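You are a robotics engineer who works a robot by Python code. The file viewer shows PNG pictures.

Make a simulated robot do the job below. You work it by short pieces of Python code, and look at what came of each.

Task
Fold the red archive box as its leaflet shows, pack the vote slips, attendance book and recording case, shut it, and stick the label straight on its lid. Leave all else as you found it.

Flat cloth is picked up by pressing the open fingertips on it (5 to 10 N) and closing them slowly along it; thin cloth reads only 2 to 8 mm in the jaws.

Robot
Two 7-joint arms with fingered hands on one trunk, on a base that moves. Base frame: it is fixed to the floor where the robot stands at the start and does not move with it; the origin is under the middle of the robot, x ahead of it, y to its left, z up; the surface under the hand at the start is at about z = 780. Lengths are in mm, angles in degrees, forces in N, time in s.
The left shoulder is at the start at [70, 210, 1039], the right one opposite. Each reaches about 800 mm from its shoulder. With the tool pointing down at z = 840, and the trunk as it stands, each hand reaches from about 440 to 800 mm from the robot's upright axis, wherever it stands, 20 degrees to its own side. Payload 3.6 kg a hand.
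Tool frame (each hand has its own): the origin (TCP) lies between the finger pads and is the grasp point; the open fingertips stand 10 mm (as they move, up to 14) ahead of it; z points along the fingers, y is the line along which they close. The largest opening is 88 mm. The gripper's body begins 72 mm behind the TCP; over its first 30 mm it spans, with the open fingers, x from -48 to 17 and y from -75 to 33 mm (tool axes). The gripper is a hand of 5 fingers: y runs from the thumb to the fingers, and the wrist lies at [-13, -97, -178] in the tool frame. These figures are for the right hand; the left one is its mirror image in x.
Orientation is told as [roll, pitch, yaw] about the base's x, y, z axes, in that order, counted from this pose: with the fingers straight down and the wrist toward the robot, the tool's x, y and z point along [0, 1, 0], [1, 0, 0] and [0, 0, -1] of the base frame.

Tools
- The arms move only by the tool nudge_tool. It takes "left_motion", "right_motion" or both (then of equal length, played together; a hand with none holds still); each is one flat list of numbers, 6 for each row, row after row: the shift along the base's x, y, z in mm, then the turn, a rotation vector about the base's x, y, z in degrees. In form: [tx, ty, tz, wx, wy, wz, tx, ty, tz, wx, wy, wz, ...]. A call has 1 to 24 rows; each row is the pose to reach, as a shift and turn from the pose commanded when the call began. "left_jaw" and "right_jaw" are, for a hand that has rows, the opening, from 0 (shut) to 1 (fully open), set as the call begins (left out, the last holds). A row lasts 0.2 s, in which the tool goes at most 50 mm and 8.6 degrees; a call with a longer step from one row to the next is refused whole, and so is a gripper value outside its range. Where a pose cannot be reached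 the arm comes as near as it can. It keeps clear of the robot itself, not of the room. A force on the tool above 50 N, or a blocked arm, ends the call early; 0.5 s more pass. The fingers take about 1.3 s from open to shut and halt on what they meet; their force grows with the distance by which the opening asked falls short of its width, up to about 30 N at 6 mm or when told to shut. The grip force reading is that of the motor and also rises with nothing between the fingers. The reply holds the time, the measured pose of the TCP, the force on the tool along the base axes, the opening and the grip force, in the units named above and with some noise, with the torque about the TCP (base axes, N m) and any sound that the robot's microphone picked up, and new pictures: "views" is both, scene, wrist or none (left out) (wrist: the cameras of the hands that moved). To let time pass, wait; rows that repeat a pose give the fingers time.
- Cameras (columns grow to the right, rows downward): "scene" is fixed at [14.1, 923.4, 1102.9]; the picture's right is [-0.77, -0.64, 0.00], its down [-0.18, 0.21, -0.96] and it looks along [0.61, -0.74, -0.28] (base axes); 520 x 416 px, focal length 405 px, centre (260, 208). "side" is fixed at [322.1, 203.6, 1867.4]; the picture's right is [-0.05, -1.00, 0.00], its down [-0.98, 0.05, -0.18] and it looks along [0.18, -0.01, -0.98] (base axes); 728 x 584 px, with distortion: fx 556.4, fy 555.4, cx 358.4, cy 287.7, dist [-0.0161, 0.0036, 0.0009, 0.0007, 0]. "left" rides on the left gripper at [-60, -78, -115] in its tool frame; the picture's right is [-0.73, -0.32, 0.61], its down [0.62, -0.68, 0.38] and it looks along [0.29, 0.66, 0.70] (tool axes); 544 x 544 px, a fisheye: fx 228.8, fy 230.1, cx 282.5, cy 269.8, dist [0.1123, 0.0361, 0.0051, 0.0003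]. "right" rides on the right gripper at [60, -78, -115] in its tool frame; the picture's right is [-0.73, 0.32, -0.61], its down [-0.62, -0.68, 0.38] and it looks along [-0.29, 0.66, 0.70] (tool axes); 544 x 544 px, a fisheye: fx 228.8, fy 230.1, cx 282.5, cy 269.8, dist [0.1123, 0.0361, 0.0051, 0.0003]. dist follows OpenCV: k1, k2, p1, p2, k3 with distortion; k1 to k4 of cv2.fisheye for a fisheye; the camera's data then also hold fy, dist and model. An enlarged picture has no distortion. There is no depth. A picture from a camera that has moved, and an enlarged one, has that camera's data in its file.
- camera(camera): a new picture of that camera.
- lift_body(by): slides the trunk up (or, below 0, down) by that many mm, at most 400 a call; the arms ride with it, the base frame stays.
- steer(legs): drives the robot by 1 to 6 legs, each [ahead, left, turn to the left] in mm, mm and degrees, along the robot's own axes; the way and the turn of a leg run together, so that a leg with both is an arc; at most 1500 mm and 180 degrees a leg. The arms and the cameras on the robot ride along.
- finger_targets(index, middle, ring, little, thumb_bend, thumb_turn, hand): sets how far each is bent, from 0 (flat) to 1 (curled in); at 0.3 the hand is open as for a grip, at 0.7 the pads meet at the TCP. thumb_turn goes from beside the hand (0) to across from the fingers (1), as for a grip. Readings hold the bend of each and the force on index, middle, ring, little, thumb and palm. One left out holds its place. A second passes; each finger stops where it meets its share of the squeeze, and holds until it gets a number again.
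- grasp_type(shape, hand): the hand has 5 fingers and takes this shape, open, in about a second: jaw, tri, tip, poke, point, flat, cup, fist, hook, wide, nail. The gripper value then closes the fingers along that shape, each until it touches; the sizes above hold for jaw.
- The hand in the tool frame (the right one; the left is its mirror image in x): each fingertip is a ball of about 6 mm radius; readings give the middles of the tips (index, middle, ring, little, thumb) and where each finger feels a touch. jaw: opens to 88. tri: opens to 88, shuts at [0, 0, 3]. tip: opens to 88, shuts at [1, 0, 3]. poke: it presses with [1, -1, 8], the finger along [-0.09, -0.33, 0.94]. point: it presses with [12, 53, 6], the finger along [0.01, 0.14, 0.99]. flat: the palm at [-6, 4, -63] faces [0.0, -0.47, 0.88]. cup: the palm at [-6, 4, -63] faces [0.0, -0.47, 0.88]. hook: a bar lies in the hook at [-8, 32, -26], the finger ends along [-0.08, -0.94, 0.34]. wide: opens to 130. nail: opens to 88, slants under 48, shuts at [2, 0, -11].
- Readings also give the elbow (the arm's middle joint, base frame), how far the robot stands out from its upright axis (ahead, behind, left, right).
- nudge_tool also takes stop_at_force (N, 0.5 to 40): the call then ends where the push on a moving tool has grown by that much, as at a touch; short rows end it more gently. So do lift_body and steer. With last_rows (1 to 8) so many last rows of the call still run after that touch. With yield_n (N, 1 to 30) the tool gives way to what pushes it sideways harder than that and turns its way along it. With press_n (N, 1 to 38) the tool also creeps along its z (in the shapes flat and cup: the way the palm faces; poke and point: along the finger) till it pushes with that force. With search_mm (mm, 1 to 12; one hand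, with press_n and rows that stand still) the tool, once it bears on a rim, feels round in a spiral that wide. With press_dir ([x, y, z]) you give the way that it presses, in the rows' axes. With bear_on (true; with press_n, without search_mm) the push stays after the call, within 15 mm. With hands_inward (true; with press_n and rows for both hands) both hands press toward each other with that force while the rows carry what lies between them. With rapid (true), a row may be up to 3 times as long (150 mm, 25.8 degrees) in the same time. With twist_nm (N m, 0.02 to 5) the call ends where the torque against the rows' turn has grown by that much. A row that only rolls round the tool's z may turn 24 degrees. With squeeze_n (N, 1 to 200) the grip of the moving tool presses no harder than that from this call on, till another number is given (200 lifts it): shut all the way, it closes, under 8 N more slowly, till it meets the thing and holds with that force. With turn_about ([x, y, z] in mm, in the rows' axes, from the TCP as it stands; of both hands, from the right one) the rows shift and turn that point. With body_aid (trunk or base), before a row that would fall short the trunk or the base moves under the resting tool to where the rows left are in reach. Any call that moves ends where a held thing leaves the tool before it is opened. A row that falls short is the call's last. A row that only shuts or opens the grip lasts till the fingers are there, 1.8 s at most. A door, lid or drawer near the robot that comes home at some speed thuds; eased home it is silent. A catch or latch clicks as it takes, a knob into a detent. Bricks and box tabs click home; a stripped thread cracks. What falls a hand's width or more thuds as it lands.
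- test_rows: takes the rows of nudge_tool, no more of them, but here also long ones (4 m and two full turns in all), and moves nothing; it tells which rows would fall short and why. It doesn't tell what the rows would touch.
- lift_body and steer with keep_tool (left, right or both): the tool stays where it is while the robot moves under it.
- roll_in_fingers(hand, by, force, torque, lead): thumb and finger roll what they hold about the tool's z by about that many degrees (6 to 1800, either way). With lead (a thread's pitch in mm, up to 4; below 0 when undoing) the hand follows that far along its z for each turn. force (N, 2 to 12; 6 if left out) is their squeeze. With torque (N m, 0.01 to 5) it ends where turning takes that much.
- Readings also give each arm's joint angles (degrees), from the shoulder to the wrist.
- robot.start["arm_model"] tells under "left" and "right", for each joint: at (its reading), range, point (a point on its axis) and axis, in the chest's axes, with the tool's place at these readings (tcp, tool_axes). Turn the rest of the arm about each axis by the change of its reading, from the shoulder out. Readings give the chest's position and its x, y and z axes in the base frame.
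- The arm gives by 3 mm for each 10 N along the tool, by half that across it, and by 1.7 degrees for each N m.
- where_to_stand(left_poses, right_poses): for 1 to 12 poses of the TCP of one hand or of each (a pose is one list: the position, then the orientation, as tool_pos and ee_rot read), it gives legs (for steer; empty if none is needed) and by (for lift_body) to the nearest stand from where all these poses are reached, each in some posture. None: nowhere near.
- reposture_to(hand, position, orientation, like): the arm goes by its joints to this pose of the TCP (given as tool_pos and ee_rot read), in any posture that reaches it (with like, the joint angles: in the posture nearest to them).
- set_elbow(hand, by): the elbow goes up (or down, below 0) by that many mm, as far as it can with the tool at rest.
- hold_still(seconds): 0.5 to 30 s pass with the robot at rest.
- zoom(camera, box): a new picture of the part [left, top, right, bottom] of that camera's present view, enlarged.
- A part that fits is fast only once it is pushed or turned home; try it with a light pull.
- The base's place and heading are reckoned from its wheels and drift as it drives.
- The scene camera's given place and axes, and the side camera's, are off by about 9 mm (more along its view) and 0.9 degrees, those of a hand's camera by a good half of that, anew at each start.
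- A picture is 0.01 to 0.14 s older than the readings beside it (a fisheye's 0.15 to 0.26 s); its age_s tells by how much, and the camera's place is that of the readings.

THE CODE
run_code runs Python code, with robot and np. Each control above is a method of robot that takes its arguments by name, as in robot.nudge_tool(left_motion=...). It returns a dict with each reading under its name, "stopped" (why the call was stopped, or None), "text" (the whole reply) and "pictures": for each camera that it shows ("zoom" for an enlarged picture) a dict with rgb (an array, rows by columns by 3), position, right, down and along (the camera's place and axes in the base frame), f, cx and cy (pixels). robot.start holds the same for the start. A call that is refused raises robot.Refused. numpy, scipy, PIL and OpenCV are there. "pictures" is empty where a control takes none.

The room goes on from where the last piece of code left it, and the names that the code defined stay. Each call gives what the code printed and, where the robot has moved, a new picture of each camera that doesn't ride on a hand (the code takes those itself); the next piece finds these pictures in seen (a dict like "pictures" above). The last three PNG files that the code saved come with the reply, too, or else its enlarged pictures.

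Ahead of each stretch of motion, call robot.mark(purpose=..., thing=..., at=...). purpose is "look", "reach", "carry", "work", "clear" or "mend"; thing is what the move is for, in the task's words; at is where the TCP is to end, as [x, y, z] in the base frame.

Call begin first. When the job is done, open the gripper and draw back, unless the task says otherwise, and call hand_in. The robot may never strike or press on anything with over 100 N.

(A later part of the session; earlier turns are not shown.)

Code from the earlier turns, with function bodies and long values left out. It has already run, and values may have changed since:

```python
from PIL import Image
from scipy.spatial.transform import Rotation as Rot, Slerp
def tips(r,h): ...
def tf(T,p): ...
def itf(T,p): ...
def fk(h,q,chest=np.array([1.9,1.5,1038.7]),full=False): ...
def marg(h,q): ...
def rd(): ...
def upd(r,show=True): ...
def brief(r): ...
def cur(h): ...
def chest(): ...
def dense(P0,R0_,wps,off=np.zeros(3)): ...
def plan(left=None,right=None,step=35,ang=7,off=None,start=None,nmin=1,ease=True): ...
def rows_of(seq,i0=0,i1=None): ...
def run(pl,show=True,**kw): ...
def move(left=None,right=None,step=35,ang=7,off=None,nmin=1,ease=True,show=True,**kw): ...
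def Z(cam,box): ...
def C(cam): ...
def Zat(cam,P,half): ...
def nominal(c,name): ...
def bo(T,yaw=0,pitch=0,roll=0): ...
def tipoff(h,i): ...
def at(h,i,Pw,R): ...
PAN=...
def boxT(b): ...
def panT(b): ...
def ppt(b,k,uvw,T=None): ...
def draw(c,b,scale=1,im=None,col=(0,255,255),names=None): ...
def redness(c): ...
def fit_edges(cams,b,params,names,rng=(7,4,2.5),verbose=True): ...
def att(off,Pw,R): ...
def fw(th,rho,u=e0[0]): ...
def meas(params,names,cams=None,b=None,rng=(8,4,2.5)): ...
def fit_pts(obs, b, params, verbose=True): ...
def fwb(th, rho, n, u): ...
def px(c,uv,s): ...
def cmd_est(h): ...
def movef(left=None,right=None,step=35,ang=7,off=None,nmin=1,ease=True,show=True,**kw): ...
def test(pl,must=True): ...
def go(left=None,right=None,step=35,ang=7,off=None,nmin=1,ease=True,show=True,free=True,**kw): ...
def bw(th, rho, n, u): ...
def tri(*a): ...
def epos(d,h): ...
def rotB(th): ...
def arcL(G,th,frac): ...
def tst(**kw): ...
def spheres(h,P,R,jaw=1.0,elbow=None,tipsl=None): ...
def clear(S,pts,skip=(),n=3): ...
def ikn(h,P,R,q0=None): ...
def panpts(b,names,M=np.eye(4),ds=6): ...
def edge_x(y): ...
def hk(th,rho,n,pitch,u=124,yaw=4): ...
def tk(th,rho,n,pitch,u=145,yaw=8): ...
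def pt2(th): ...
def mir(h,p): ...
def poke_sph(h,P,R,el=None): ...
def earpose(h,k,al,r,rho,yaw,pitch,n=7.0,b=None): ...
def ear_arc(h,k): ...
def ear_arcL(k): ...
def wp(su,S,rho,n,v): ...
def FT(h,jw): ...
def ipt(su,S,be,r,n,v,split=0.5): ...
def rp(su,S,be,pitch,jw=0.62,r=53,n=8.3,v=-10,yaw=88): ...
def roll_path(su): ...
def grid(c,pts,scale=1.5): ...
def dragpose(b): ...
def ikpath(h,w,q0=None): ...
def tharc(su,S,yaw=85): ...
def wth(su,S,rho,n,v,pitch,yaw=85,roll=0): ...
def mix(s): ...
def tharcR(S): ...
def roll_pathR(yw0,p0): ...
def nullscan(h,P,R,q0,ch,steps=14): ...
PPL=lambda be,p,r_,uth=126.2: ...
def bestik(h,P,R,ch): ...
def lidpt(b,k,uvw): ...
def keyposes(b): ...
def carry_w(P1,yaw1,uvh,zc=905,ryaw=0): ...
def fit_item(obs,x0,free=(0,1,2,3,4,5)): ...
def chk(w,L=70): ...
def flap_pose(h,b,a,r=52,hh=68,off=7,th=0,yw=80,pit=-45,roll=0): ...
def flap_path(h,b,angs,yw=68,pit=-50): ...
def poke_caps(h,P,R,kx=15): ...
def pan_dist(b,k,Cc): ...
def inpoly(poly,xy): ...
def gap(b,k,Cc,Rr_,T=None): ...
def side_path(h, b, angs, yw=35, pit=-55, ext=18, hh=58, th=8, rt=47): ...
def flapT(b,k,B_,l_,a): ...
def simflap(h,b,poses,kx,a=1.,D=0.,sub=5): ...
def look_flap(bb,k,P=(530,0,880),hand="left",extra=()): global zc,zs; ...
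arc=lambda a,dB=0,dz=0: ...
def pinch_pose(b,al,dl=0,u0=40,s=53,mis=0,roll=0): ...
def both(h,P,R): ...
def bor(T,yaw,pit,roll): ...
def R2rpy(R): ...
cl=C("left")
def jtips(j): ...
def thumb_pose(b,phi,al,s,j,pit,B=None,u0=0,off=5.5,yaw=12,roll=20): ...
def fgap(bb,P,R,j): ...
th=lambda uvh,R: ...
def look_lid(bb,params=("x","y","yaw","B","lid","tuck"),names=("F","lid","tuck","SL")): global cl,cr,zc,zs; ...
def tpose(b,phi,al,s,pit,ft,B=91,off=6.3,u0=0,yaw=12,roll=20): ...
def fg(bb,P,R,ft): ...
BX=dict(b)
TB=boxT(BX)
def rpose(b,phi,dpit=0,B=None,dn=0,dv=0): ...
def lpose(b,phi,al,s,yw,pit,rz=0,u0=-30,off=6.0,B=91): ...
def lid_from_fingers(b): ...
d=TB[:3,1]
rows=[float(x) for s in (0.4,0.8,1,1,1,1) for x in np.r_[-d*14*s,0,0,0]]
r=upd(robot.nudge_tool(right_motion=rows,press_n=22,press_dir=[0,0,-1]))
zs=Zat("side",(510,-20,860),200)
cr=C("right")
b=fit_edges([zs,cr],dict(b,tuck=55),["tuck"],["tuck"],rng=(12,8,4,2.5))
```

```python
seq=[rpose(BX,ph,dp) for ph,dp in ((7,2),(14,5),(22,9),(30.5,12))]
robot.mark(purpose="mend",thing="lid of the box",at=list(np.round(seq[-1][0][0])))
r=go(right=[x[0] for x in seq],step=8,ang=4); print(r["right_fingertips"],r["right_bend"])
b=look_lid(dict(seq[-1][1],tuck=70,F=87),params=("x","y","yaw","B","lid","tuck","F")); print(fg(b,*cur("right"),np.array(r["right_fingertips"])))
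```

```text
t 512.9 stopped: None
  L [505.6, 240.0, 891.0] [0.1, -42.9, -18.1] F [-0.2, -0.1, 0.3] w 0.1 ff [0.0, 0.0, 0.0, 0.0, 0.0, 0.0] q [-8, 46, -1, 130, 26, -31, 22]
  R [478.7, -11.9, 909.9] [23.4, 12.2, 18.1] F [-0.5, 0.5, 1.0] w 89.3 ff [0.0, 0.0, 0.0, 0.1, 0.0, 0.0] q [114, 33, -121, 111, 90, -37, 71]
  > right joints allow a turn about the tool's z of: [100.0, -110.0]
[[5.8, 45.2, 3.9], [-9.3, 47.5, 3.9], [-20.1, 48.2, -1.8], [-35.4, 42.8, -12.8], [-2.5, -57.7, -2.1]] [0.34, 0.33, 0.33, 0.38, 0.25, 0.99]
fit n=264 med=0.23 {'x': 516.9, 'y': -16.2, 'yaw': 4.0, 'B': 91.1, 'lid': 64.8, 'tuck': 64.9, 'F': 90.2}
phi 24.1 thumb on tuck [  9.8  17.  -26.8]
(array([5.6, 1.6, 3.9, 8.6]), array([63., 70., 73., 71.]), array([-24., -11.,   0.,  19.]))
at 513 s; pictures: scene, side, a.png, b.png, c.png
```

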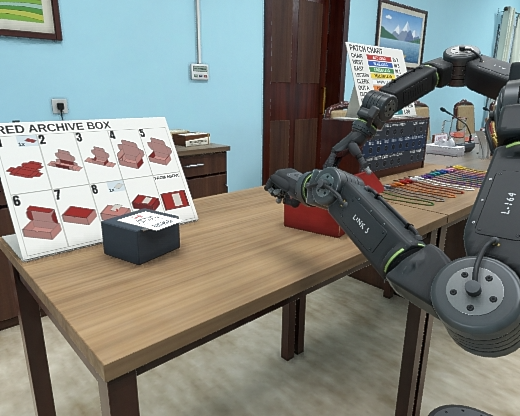

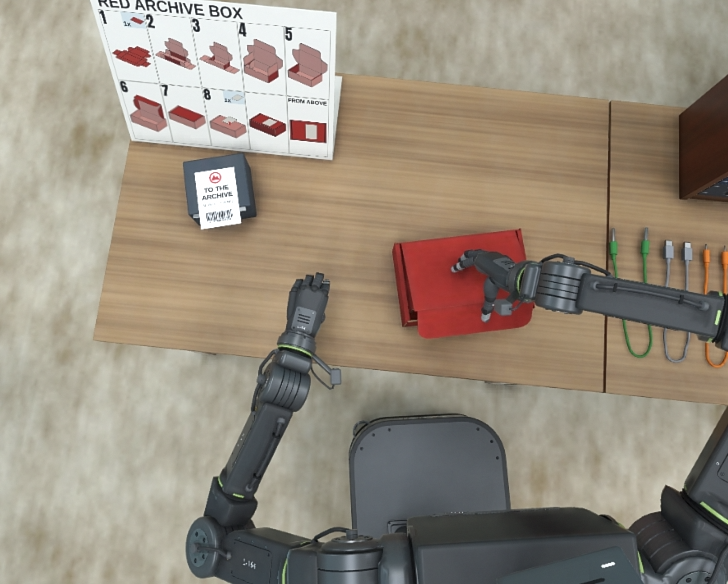

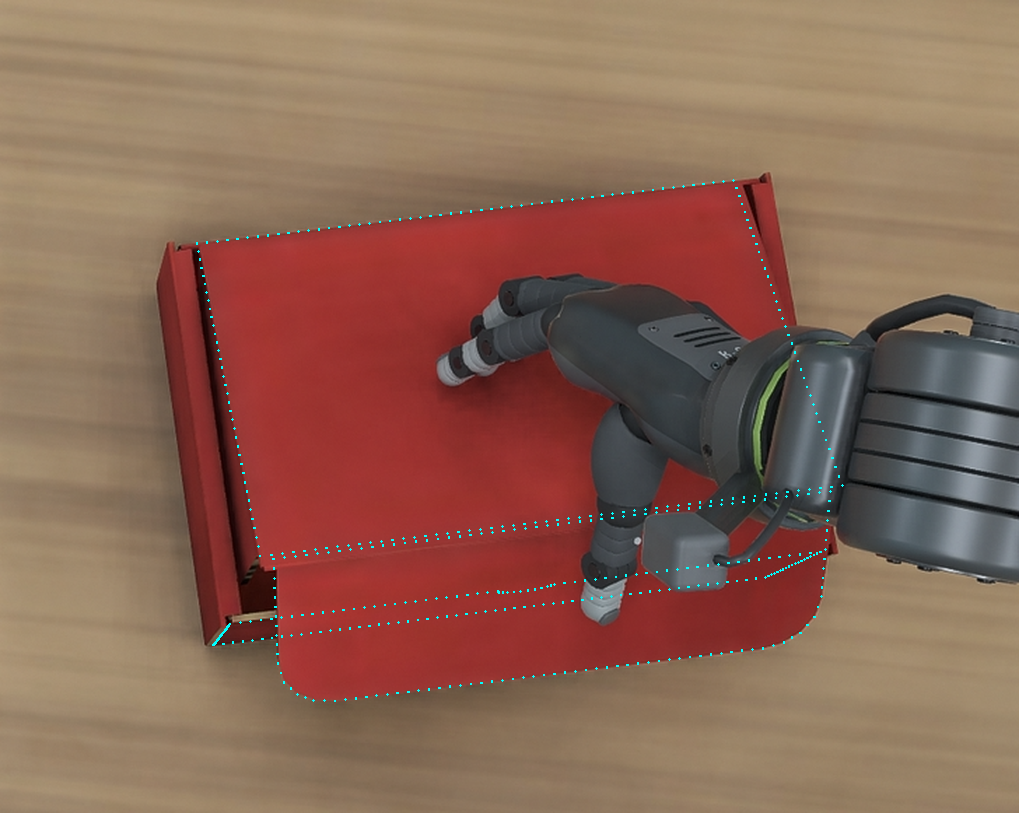

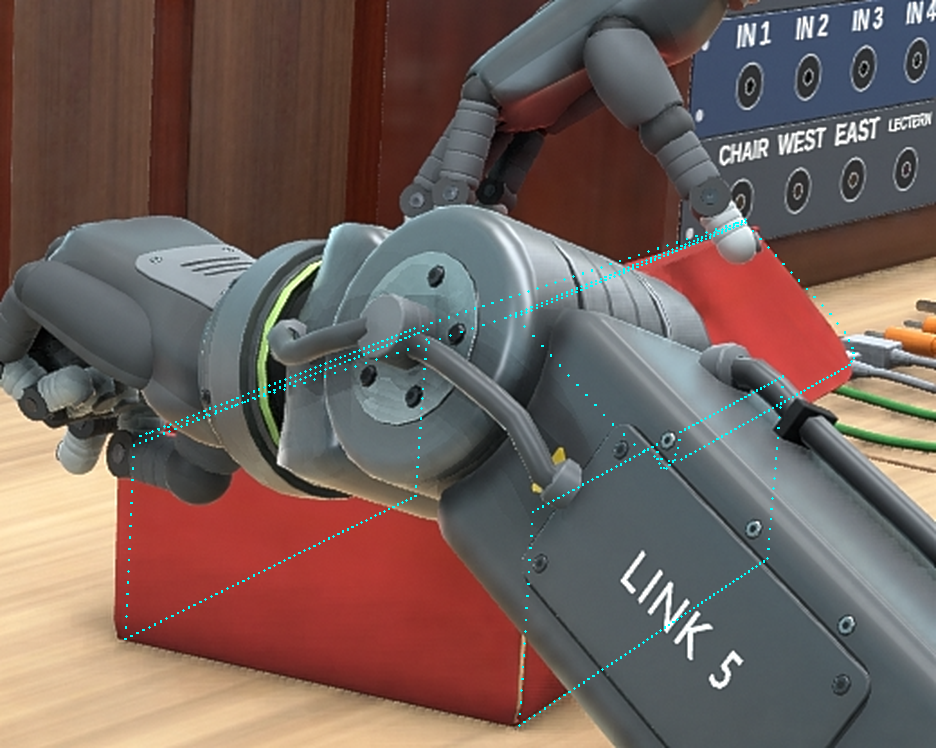

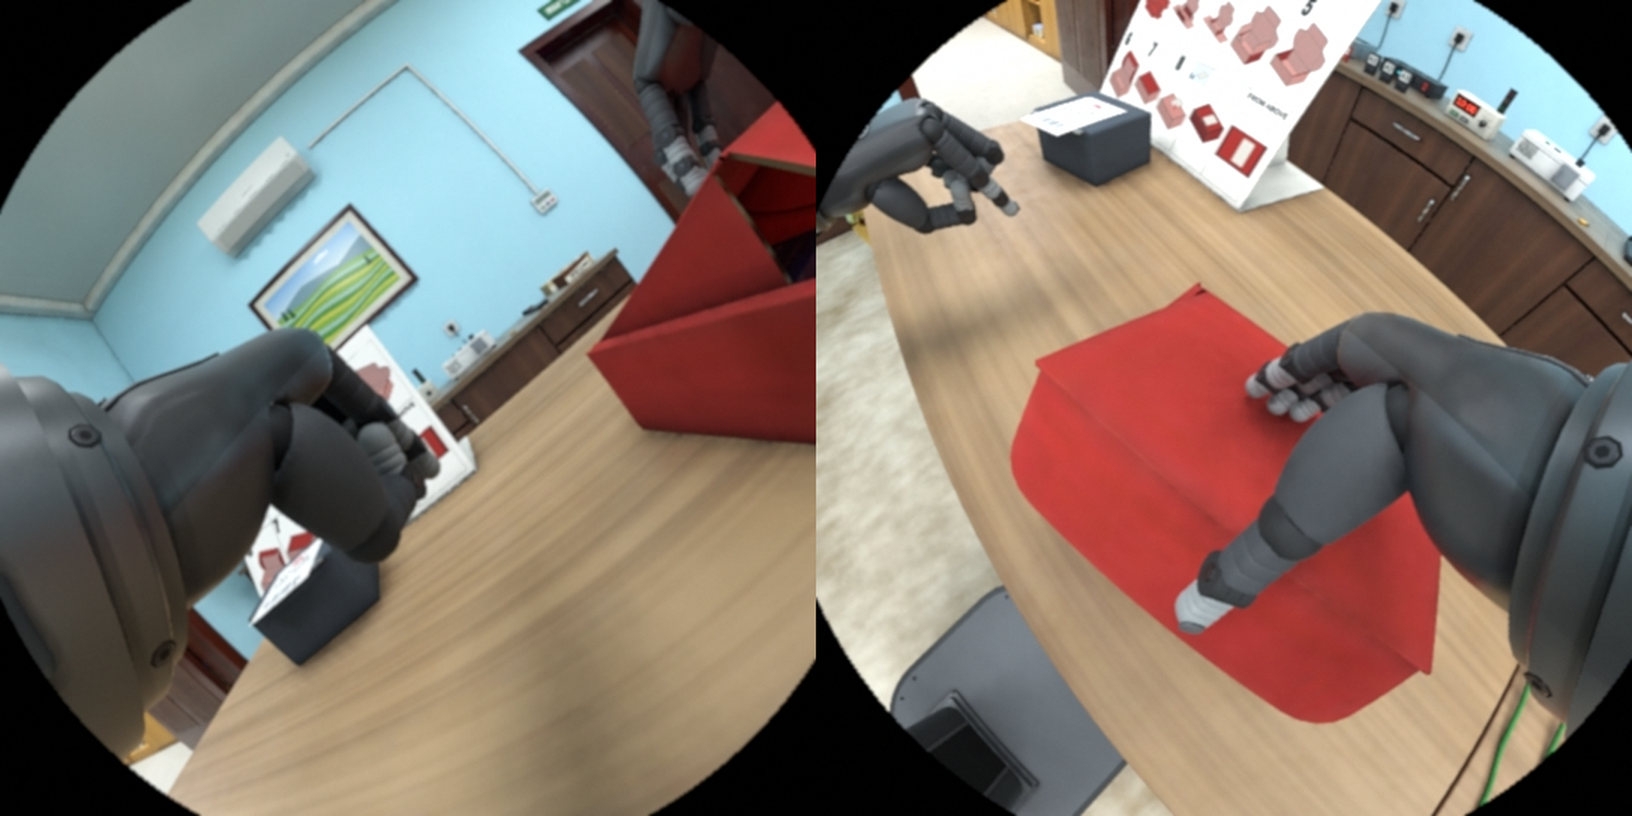

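```python
BX=dict(b); TB=boxT(BX); Pr,Rr=cur("right"); FTr=np.array(rd()["right_fingertips"]); qR=np.array(rd()["right_joint angles"]); ch=chest()
pt31=panpts(dict(BX,lid=180-BX["B"]-32,tuck=90),["lid","tuck","B","SR","pR"],ds=4)
def backstop(yaw,pit,roll,u0=-12,hh=60,gapv=1.0,ft=None):
    ft=FTr if ft is None else ft
    R=bor(TB,yaw,pit,roll); L=ft[:3]@(TB[:3,:3].T@R).T; ok=L[:,2]<L[:,2].min()+9; i=np.where(ok)[0][L[ok,1].argmin()]
    return att(ft[i],tf(TB,[u0,75.3+1.4+5.5+gapv,hh]),R),i
for yaw,pit,roll in ((12,45,20),(12,45,35),(12,40,45),(25,45,30),(25,40,40),(35,45,25),(0,45,40)):
    (P,R),i=backstop(yaw,pit,roll); m,q=nullscan("right",P,R,qR,ch,14)
    S=spheres("right",P,R,1,fk("right",q,ch,True)[2][3],FTr)
    print(yaw,pit,roll,i,round(m),np.round(q).astype(int),clear(S,pt31,n=4),np.round(itf(TB,P+FTr@R.T)).astype(int).tolist())
```

```text
12 45 20 0 6 [ 101   -2 -140   38  156  -75   19] [('tip0', 3), ('tip1', 3), ('tip2', 8), ('f0', 9)] [[-12, 83, 60], [2, 84, 55], [14, 88, 55], [32, 92, 63], [12, 16, 135]]
12 45 35 1 12 [  99    7 -126   46  150  -69   29] [('tip1', 3), ('tip0', 5), ('tip2', 5), ('tip3', 5)] [[-25, 85, 68], [-12, 83, 60], [0, 85, 58], [19, 85, 62], [0, 16, 141]]
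12 40 45 1 23 [  95   19 -114   61  140  -58   37] [('tip3', 1), ('tip1', 3), ('tip2', 3), ('f3', 4)] [[-24, 86, 70], [-12, 83, 60], [0, 84, 57], [19, 82, 58], [3, 10, 135]]
25 45 30 0 -5 [  94   -6 -145   21  167  -86    5] [('tip0', 3), ('tip1', 5), ('tip2', 10), ('f0', 10)] [[-12, 83, 60], [1, 85, 53], [12, 91, 52], [30, 96, 57], [28, 22, 134]]
25 40 40 1 9 [  96    8 -123   43  152  -72   15] [('tip0', 2), ('tip1', 3), ('tip2', 7), ('f1', 9)] [[-24, 82, 69], [-12, 83, 60], [-1, 87, 58], [18, 91, 60], [18, 15, 134]]
35 45 25 0 -999 [  90   -4 -111   21  129  -93    1] [('tip0', 3), ('tip1', 8), ('f0', 10), ('f1', 15)] [[-12, 83, 60], [1, 89, 54], [10, 96, 54], [26, 106, 60], [37, 30, 134]]
0 45 40 2 24 [  97   16 -116   61  138  -57   51] [('tip3', -2), ('f3', 1), ('tip2', 3), ('tip1', 4)] [[-36, 90, 71], [-24, 85, 62], [-12, 83, 60], [7, 78, 63], [-25, 16, 143]]
at 513 s; pictures: none, as the robot has not moved
```

```python
(Pb_,Rb_),i=backstop(12,40,45,u0=-10,hh=61,gapv=1.5)
sl=Slerp([0,1],Rot.from_matrix([Rr,Rb_])); m_=FTr[1]
print(np.round(itf(TB,Pr+Rr@m_)))
wr=[att(m_,tf(TB,p),sl(s).as_matrix()) for p,s in (((-11,12,126),0.12),((-11,50,122),0.5),((-10,88,98),0.88),((-10,93,72),1.0))]+[(Pb_,Rb_)]
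pt24=panpts(BX,["lid","tuck","B","SR","pR","F","SL","pL"],ds=4)
PP,RR=dense(Pr,Rr,wr,np.zeros(3)); q=None
for k in np.linspace(0,len(PP)-1,10).astype(int):
    R=RR[k].as_matrix() if hasattr(RR[k],"as_matrix") else RR[k]; q,e,el=ikn("right",PP[k],R,q); print(np.round(q).astype(int),clear(spheres("right",PP[k],R,1,el,FTr),pt24,n=2))
SRb=spheres("right",Pb_,Rb_,1,el,FTr)
sched=((24,65,46,16),(24,65,46,6),(24.5,75,45,5.5),(27,84,44,5.5),(31,92,43,5.5),(32,100,42,5.5),(32,108,41,5.5),(26,108,41,5.5),(20,108,40,5.5))
for u0,yw,pit,rz in ((-4,-45,-55,50),(-4,-52,-55,55),(-4,-48,-62,55)):
    q=np.array(rd()["left_joint angles"]); out=[]
    for ph,al,s,off in (sched[0],sched[3],sched[6],sched[8]):
        (P,R),bb=lpose(BX,ph,al,s,yw,pit,rz,u0,off); m,q=nullscan("left",P,R,q,ch,14); S=poke_sph("left",P,R,fk("left",q,ch,True)[2][3])
        out.append((round(m),clear(S,panpts(bb,["lid","tuck","F","SL","pL"],ds=4),skip=("idx",),n=1)[0],round(min(np.linalg.norm(a[1]-c[1])-a[2]-c[2] for a in S for c in SRb)),round(min(s_[1][2]-s_[2] for s_ in S if s_[0]!="fore"))))
    print(u0,yw,pit,rz,out)
    LP=[lpose(BX,ph,al,s,yw,pit,rz,u0,off)[0] for ph,al,s,off in sched]
    wl=[(tf(TB,[-150,-85,135]),Slerp([0,1],Rot.from_matrix([cur("left")[1],LP[0][1]]))(0.6).as_matrix()),(LP[0][0]+TB[:3,:3]@[-45,-12,16],LP[0][1])]
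    print(tst(left=wl+LP,right=wr))
```

```text
[-11.   7. 113.]
[ 114   32 -121  110   90  -37   70] [('tip1', 3), ('tip2', 5)]
[ 114   33 -119  107   99  -40   65] [('tip1', 17), ('tip2', 18)]
[ 111   32 -116  101  107  -42   59] [('tip1', 21), ('tip2', 22)]
[ 108   30 -113   93  115  -46   54] [('tip1', 26), ('tip2', 26)]
[ 105   28 -111   86  120  -51   49] [('tip2', 29), ('tip1', 30)]
[ 101   26 -109   77  125  -55   45] [('tip2', 29), ('tip1', 30)]
[  98   23 -107   68  129  -59   42] [('tip2', 25), ('tip3', 26)]
[  95   21 -106   62  132  -62   40] [('tip3', 17), ('tip2', 18)]
[  92   19 -106   57  133  -63   39] [('tip3', 11), ('tip1', 13)]
[  91   20 -106   61  133  -61   39] [('tip3', 2), ('tip1', 3)]
-4 -45 -55 50 [(13, ('thk', 22), 106, 863), (17, ('thk', 16), 86, 854), (20, ('lit', 8), 70, 860), (23, ('lit', 1), 71, 831)]
every row is in reach
-4 -52 -55 55 [(17, ('thk', 19), 105, 865), (22, ('thk', 12), 84, 856), (26, ('lit', 8), 68, 862), (27, ('lit', 2), 69, 833)]
every row is in reach
-4 -48 -62 55 [(16, ('thk', 17), 110, 845), (21, ('thk', 11), 90, 836), (24, ('lit', 12), 74, 842), (26, ('lit', 4), 76, 813)]
every row is in reach
at 513 s; pictures: scene, side
```

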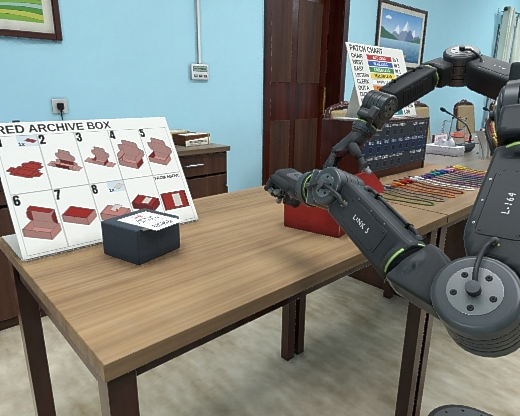

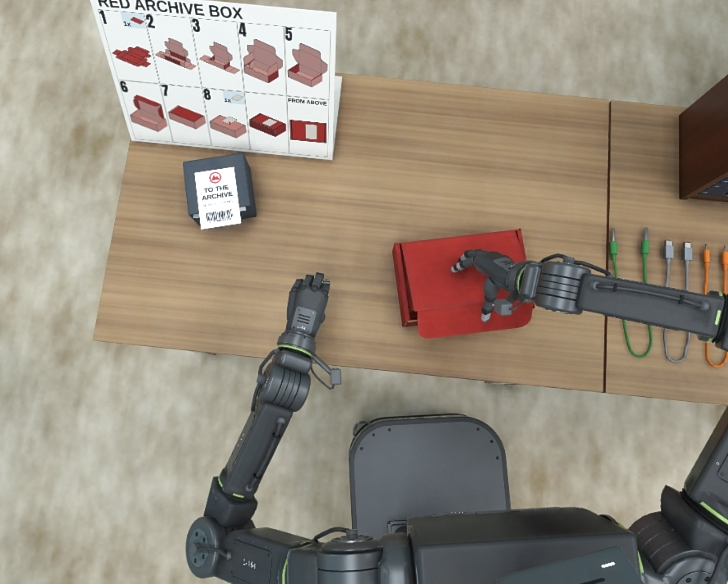

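```python
import inspect
b=look_lid(BX,params=("x","y","yaw"),names=("F","SL"))
print({k:round(b[k],1) for k in ('x','y','yaw','B','lid','tuck')})
brief(rd())
print(PAN)
```

```text
fit n=142 med=0.27 {'x': 517.0, 'y': -16.2, 'yaw': 4.0}
phi 24.1 thumb on tuck [  9.7  17.  -26.8]
{'x': 517.0, 'y': -16.2, 'yaw': 4.0, 'B': 91.1, 'lid': 64.8, 'tuck': 64.9}
t 512.9 stopped: None
  L [505.6, 240.0, 891.0] [0.1, -42.9, -18.1] F [-0.2, -0.1, 0.3] w 0.1 ff [0.0, 0.0, 0.0, 0.0, 0.0, 0.0] q [-8, 46, -1, 130, 26, -31, 22]
  R [478.7, -11.9, 909.9] [23.4, 12.2, 18.1] F [-0.5, 0.5, 1.0] w 89.3 ff [0.0, 0.0, 0.0, 0.1, 0.0, 0.0] q [114, 33, -121, 111, 90, -37, 71]
  > right joints allow a turn about the tool's z of: [100.0, -110.0]
{'base': (None, None, None, [(-117.5, -75.3), (117.5, -75.3), (117.5, 75.3), (-117.5, 75.3)]), 'F': ('base', (0, -75.3), (0, -1), [(-115.5, -75.3), (-115.5, -148), (np.float64(-11.0), np.float64(-148.0)), (np.float64(-9.526279441628827), np.float64(-142.5)), (np.float64(-5.500000000000003), np.float64(-138.47372055837118)), (np.float64(6.735557395310443e-16), np.float64(-137.0)), (np.float64(5.499999999999999), np.float64(-138.47372055837118)), (np.float64(9.526279441628823), np.float64(-142.5)), (np.float64(11.0), np.float64(-148.0)), (115.5, -148), (115.5, -75.3)]), 'B': ('base', (0, 75.3), (0, 1), [(-115.5, 75.3), (115.5, 75.3), (115.5, 146.5), (-115.5, 146.5)]), 'lid': ('B', (0, 146.5), (0, 1), [(-107.7, 146.5), (107.7, 146.5), (107.7, 293.5), (-107.7, 293.5)]), 'tuck': ('lid', (0, 293.5), (0, 1), [(-103, 293.5), (103, 293.5), (103, 340), (101, 349), (96, 355.5), (90, 359), (82, 360.5), (-82, 360.5), (-90, 359), (-96, 355.5), (-101, 349), (-103, 340)]), 'eFR': ('F', (115.5, 0), (1, 0), [(115.5, -78.5), (115.5, -146.5), (160, -143.5), (185.5, -131), (185.5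, -79)]), 'eBR': ('B', (115.5, 0), (1, 0), [(115.5, 78.5), (185.5, 79), (185.5, 130), (160, 142.5), (115.5, 145)]), 'dR': ('lid', (107.7, 0), (1, 0), [(107.7, 150), (118, 152), (128, 156.5), (139, 165), (150, 177), (160, 192), (170.7, 211.5), (170.7, 265), (107.7, 287)]), 'SR': ('base', (117.5, 0), (1, 0), [(117.5, -76.5), (192, -76.5), (192, 76.5), (117.5, 76.5)]), 'pR': ('SR', (192, 0), (1, 0), [(192, -72.3), (197.5, -72.3), (197.5, 72.3), (192, 72.3)]), 'iR': ('pR', (197.5, 0), (1, 0), [(197.5, -72), (268, -69), (268, 69), (197.5, 72)]), 'eFL': ('F', (-115.5, 0), (-1, 0), [(-185.5, -79), (-185.5, -131), (-160, -143.5), (-115.5, -146.5), (-115.5, -78.5)]), 'eBL': ('B', (-115.5, 0), (-1, 0), [(-115.5, 145), (-160, 142.5), (-185.5, 130), (-185.5, 79), (-115.5, 78.5)]), 'dL': ('lid', (-107.7, 0), (-1, 0), [(-107.7, 287), (-170.7, 265), (-170.7, 211.5), (-160, 192), (-150, 177), (-139, 165), (-128, 156.5), (-118, 152), (-107.7, 150)]), 'SL': ('base', (-117.5, 0), (-1, 0), [(-117.5, 76.5), (-192, 76.5), (-192, -76.5), (-117.5, -76.5)]), 'pL': ('SL', (-192, 0), (-1, 0), [(-192, 72.3), (-197.5, 72.3), (-197.5, -72.3), (-192, -72.3)]), 'iL': ('pL', (-197.5, 0), (-1, 0), [(-197.5, 72), (-268, 69), (-268, -69), (-197.5, -72)])}
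at 513 s; pictures: a.png, b.png, c.png
```

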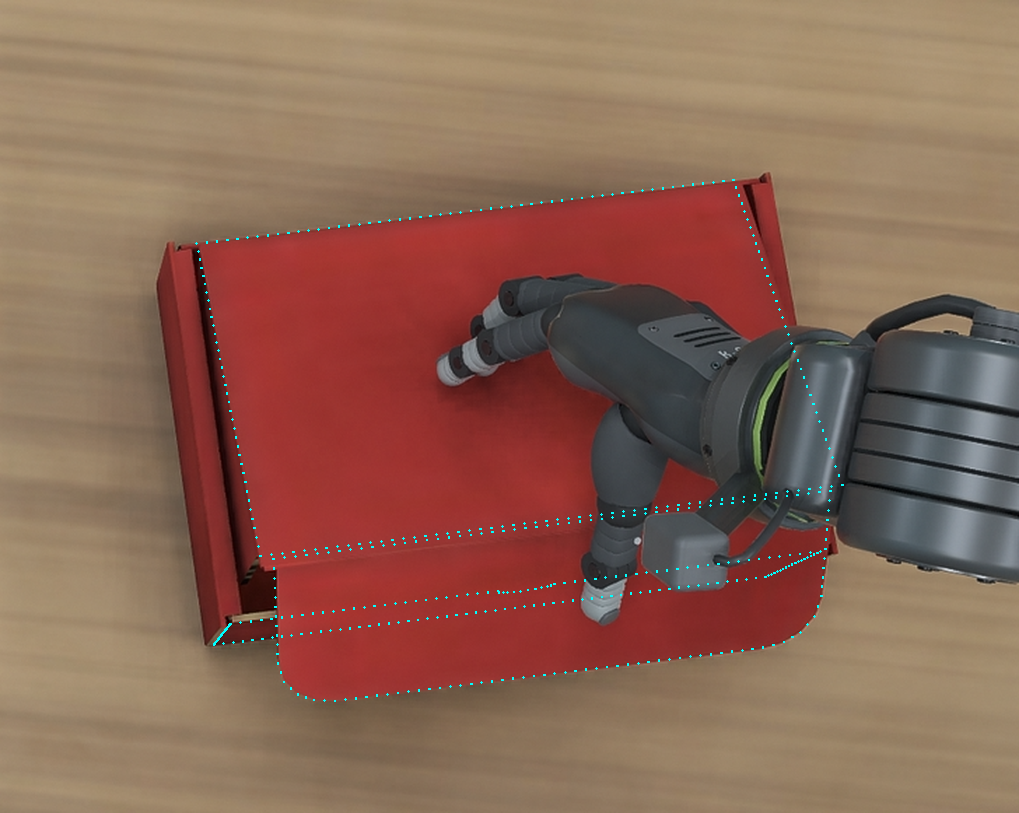

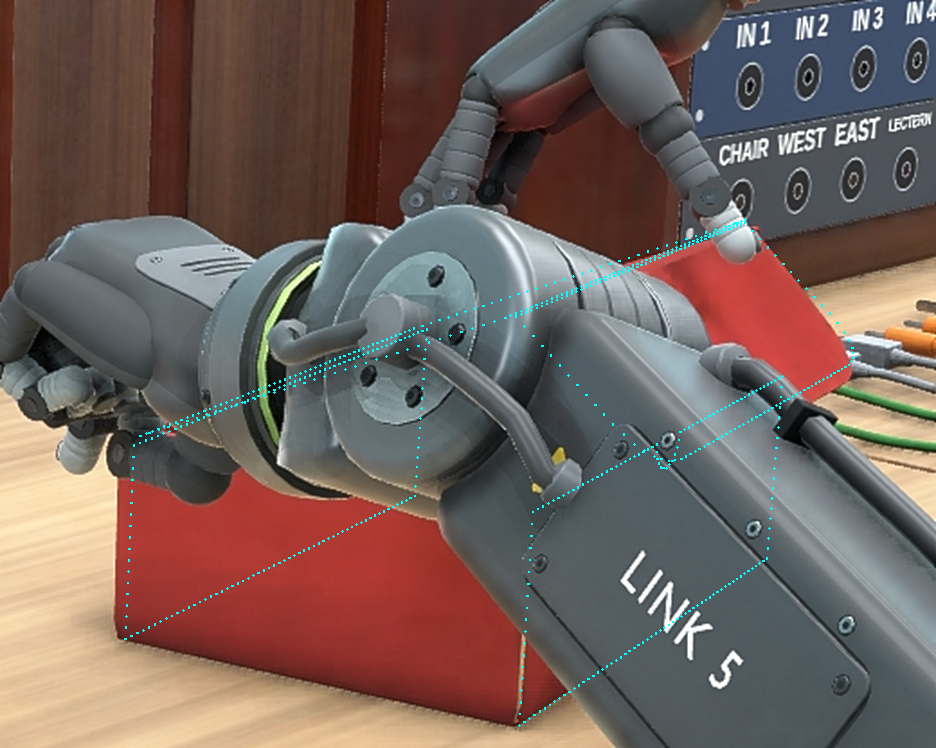

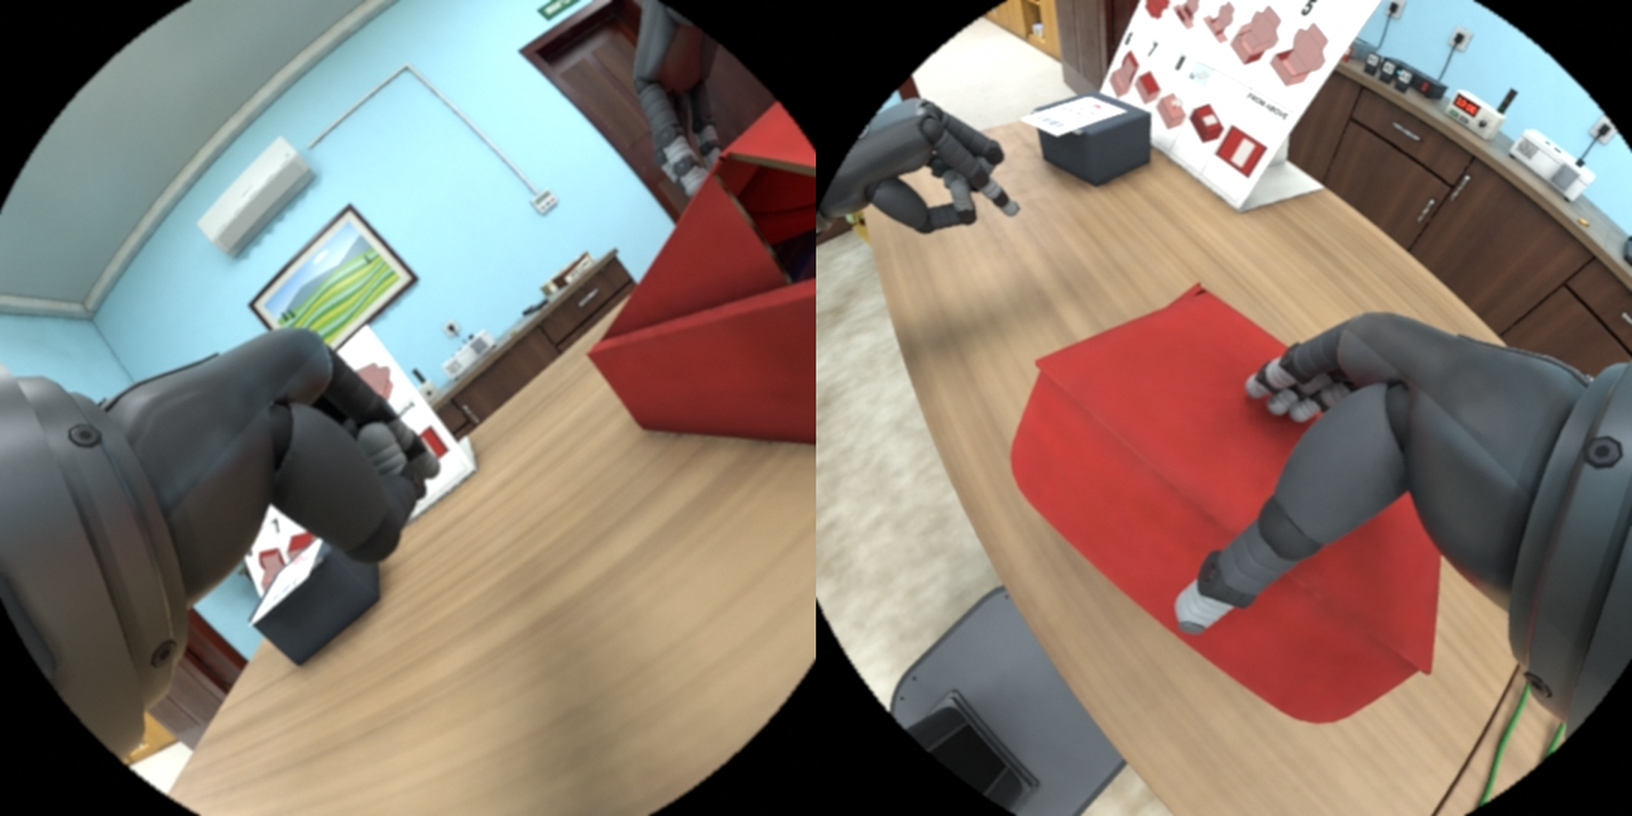

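```python
robot.mark(purpose="reach",thing="tuck flap of the red archive box's lid",at=[float(x) for x in np.round(LP[0][0],1)])
r=go(left=wl+[LP[0]],right=wr,step=30,ang=6)
print("right tips in box",np.round(itf(TB,tips(rd(),"right")),1))
print("left tips in tuck",np.round(itf(panT(BX)["tuck"],tips(rd(),"left"))-[0,293.5,0],1))
b=look_lid(BX,params=("x","y","yaw"),names=("F","SL"))
```

```text
t 516.7 stopped: None
  L [410.6, -19.1, 894.9] [57.2, -30.4, -116.0] F [-0.1, -0.8, 0.3] w 0.1 ff [0.0, 0.0, 0.0, 0.0, 0.0, 0.0] q [53, 53, -81, 128, 9, -1, 3]
  R [569.3, -4.8, 876.8] [44.9, 40.4, 15.6] F [0.3, 0.3, 0.9] w 89.5 ff [0.0, 0.1, 0.0, 0.0, 0.0, 0.0] q [91, 21, -105, 62, 131, -61, 41]
  > left joints allow a turn about the tool's z of: [90.0, -90.0]
  > right joints allow a turn about the tool's z of: [40.0, -70.0]
right tips in box [[-21.6  86.2  68.5]
 [-10.1  83.3  58.9]
 [  1.7  83.9  55.7]
 [ 21.2  81.7  56.9]
 [  5.4  10.3 134.5]]
left tips in tuck [[ -2.9  48.5 -11.9]
 [-33.4  43.7 -42.9]
 [-42.3  31.9 -47.7]
 [-46.4  23.3 -52.2]
 [-28.3  55.9 -39.6]]
fit n=117 med=0.15 {'x': 517.1, 'y': -16.2, 'yaw': 4.1}
phi 24.1 thumb on tuck [  5.4 -54.5  46.1]
at 517 s; pictures: scene, side, a.png, b.png, c.png
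```

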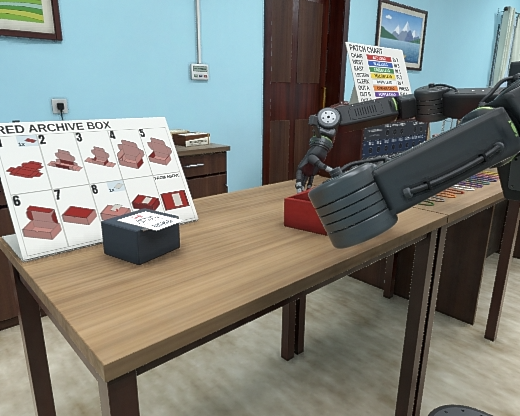

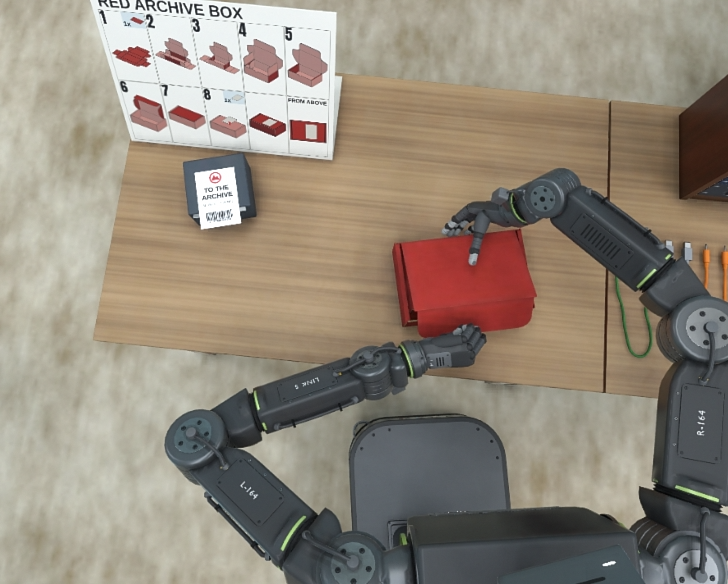

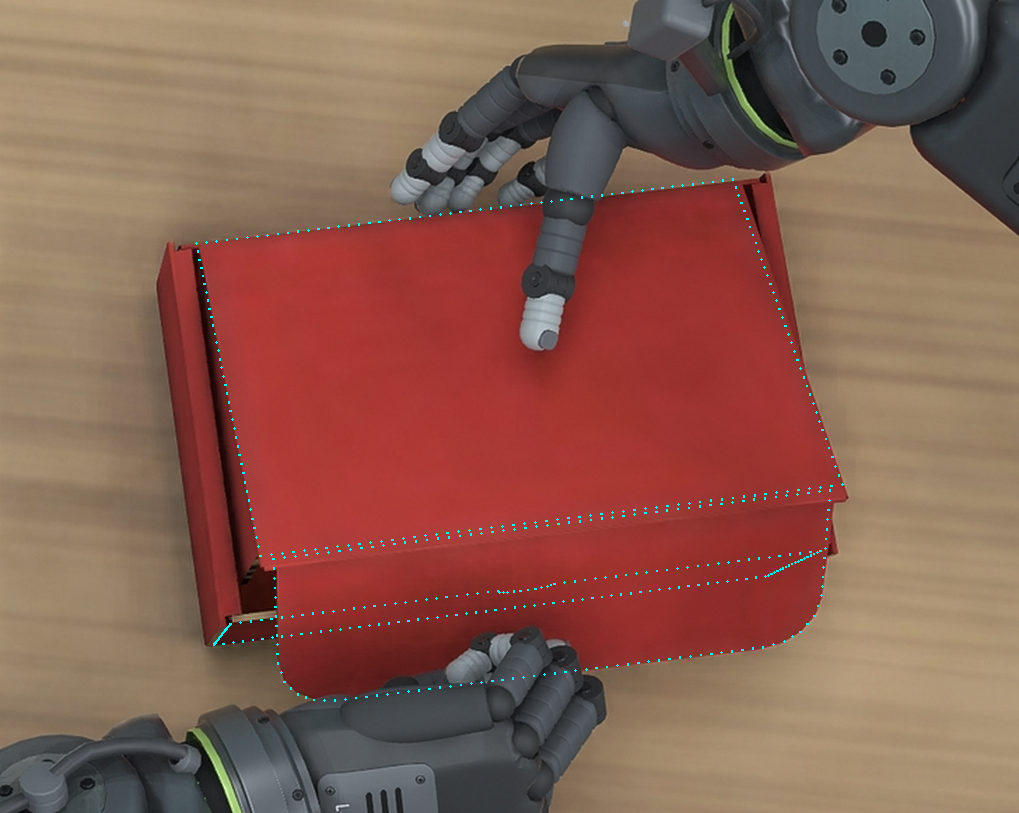

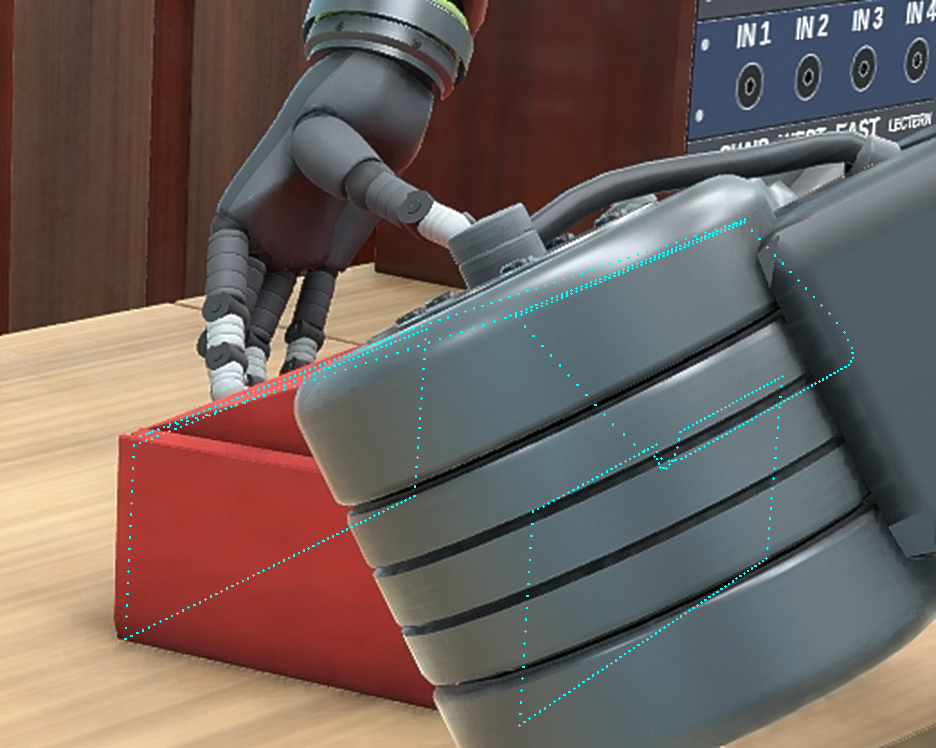

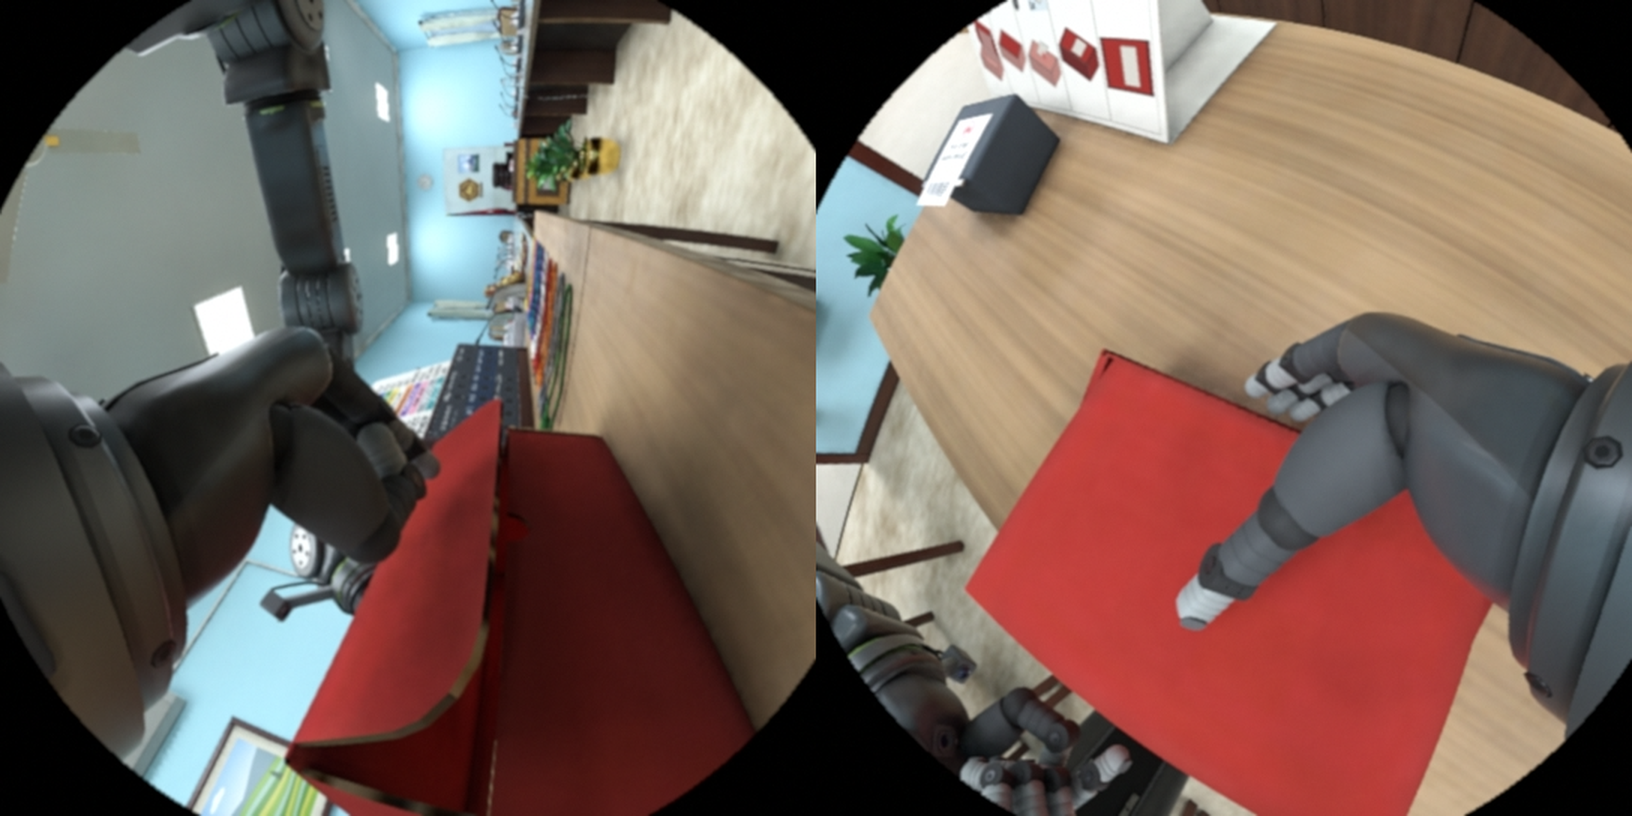

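```python
robot.mark(purpose="work",thing="tuck flap of the red archive box's lid",at=[float(x) for x in np.round(LP[6][0],1)])
r=go(left=LP[1:5],step=5,ang=6,stop_at_force=10)
def st_tuck(bb):
    global zs,cl,cr
    zs=Zat("side",(510,-20,860),200); cl=C("left"); cr=C("right")
    return zs,cl,cr
st_tuck(BX)
bb=dict(BX,lid=180-BX["B"]-31,tuck=92)
print("left tip in tuck",np.round(itf(panT(bb)["tuck"],tips(rd(),"left"))[0]-[0,293.5,0],1))
draw(zs,bb,1.4,names=["lid","tuck","F"]).save("a.png")
draw(cl,bb,2.2,names=["lid","tuck","F"]).save("b.png")
Image.fromarray(cr["rgb"]).resize((900,900),Image.LANCZOS).save("c.png")
```

```text
t 518.7 stopped: None
  L [437.1, -17.4, 899.1] [57.2, -30.4, -115.9] F [-2.1, 0.0, 1.4] w 0.1 ff [1.6, 0.0, 0.0, 0.1, 0.1, 0.1] q [58, 52, -84, 123, 11, 2, 5]
  R [569.4, -4.7, 877.1] [44.9, 40.3, 15.6] F [0.9, -0.1, 0.4] w 89.5 ff [0.0, 0.0, 0.0, 0.3, 0.0, 0.0] q [91, 21, -105, 62, 131, -61, 41]
  > left joints allow a turn about the tool's z of: [90.0, -90.0]
left tip in tuck [-1.1 41.  -6.9]
at 519 s; pictures: scene, side, a.png, b.png, c.png
```

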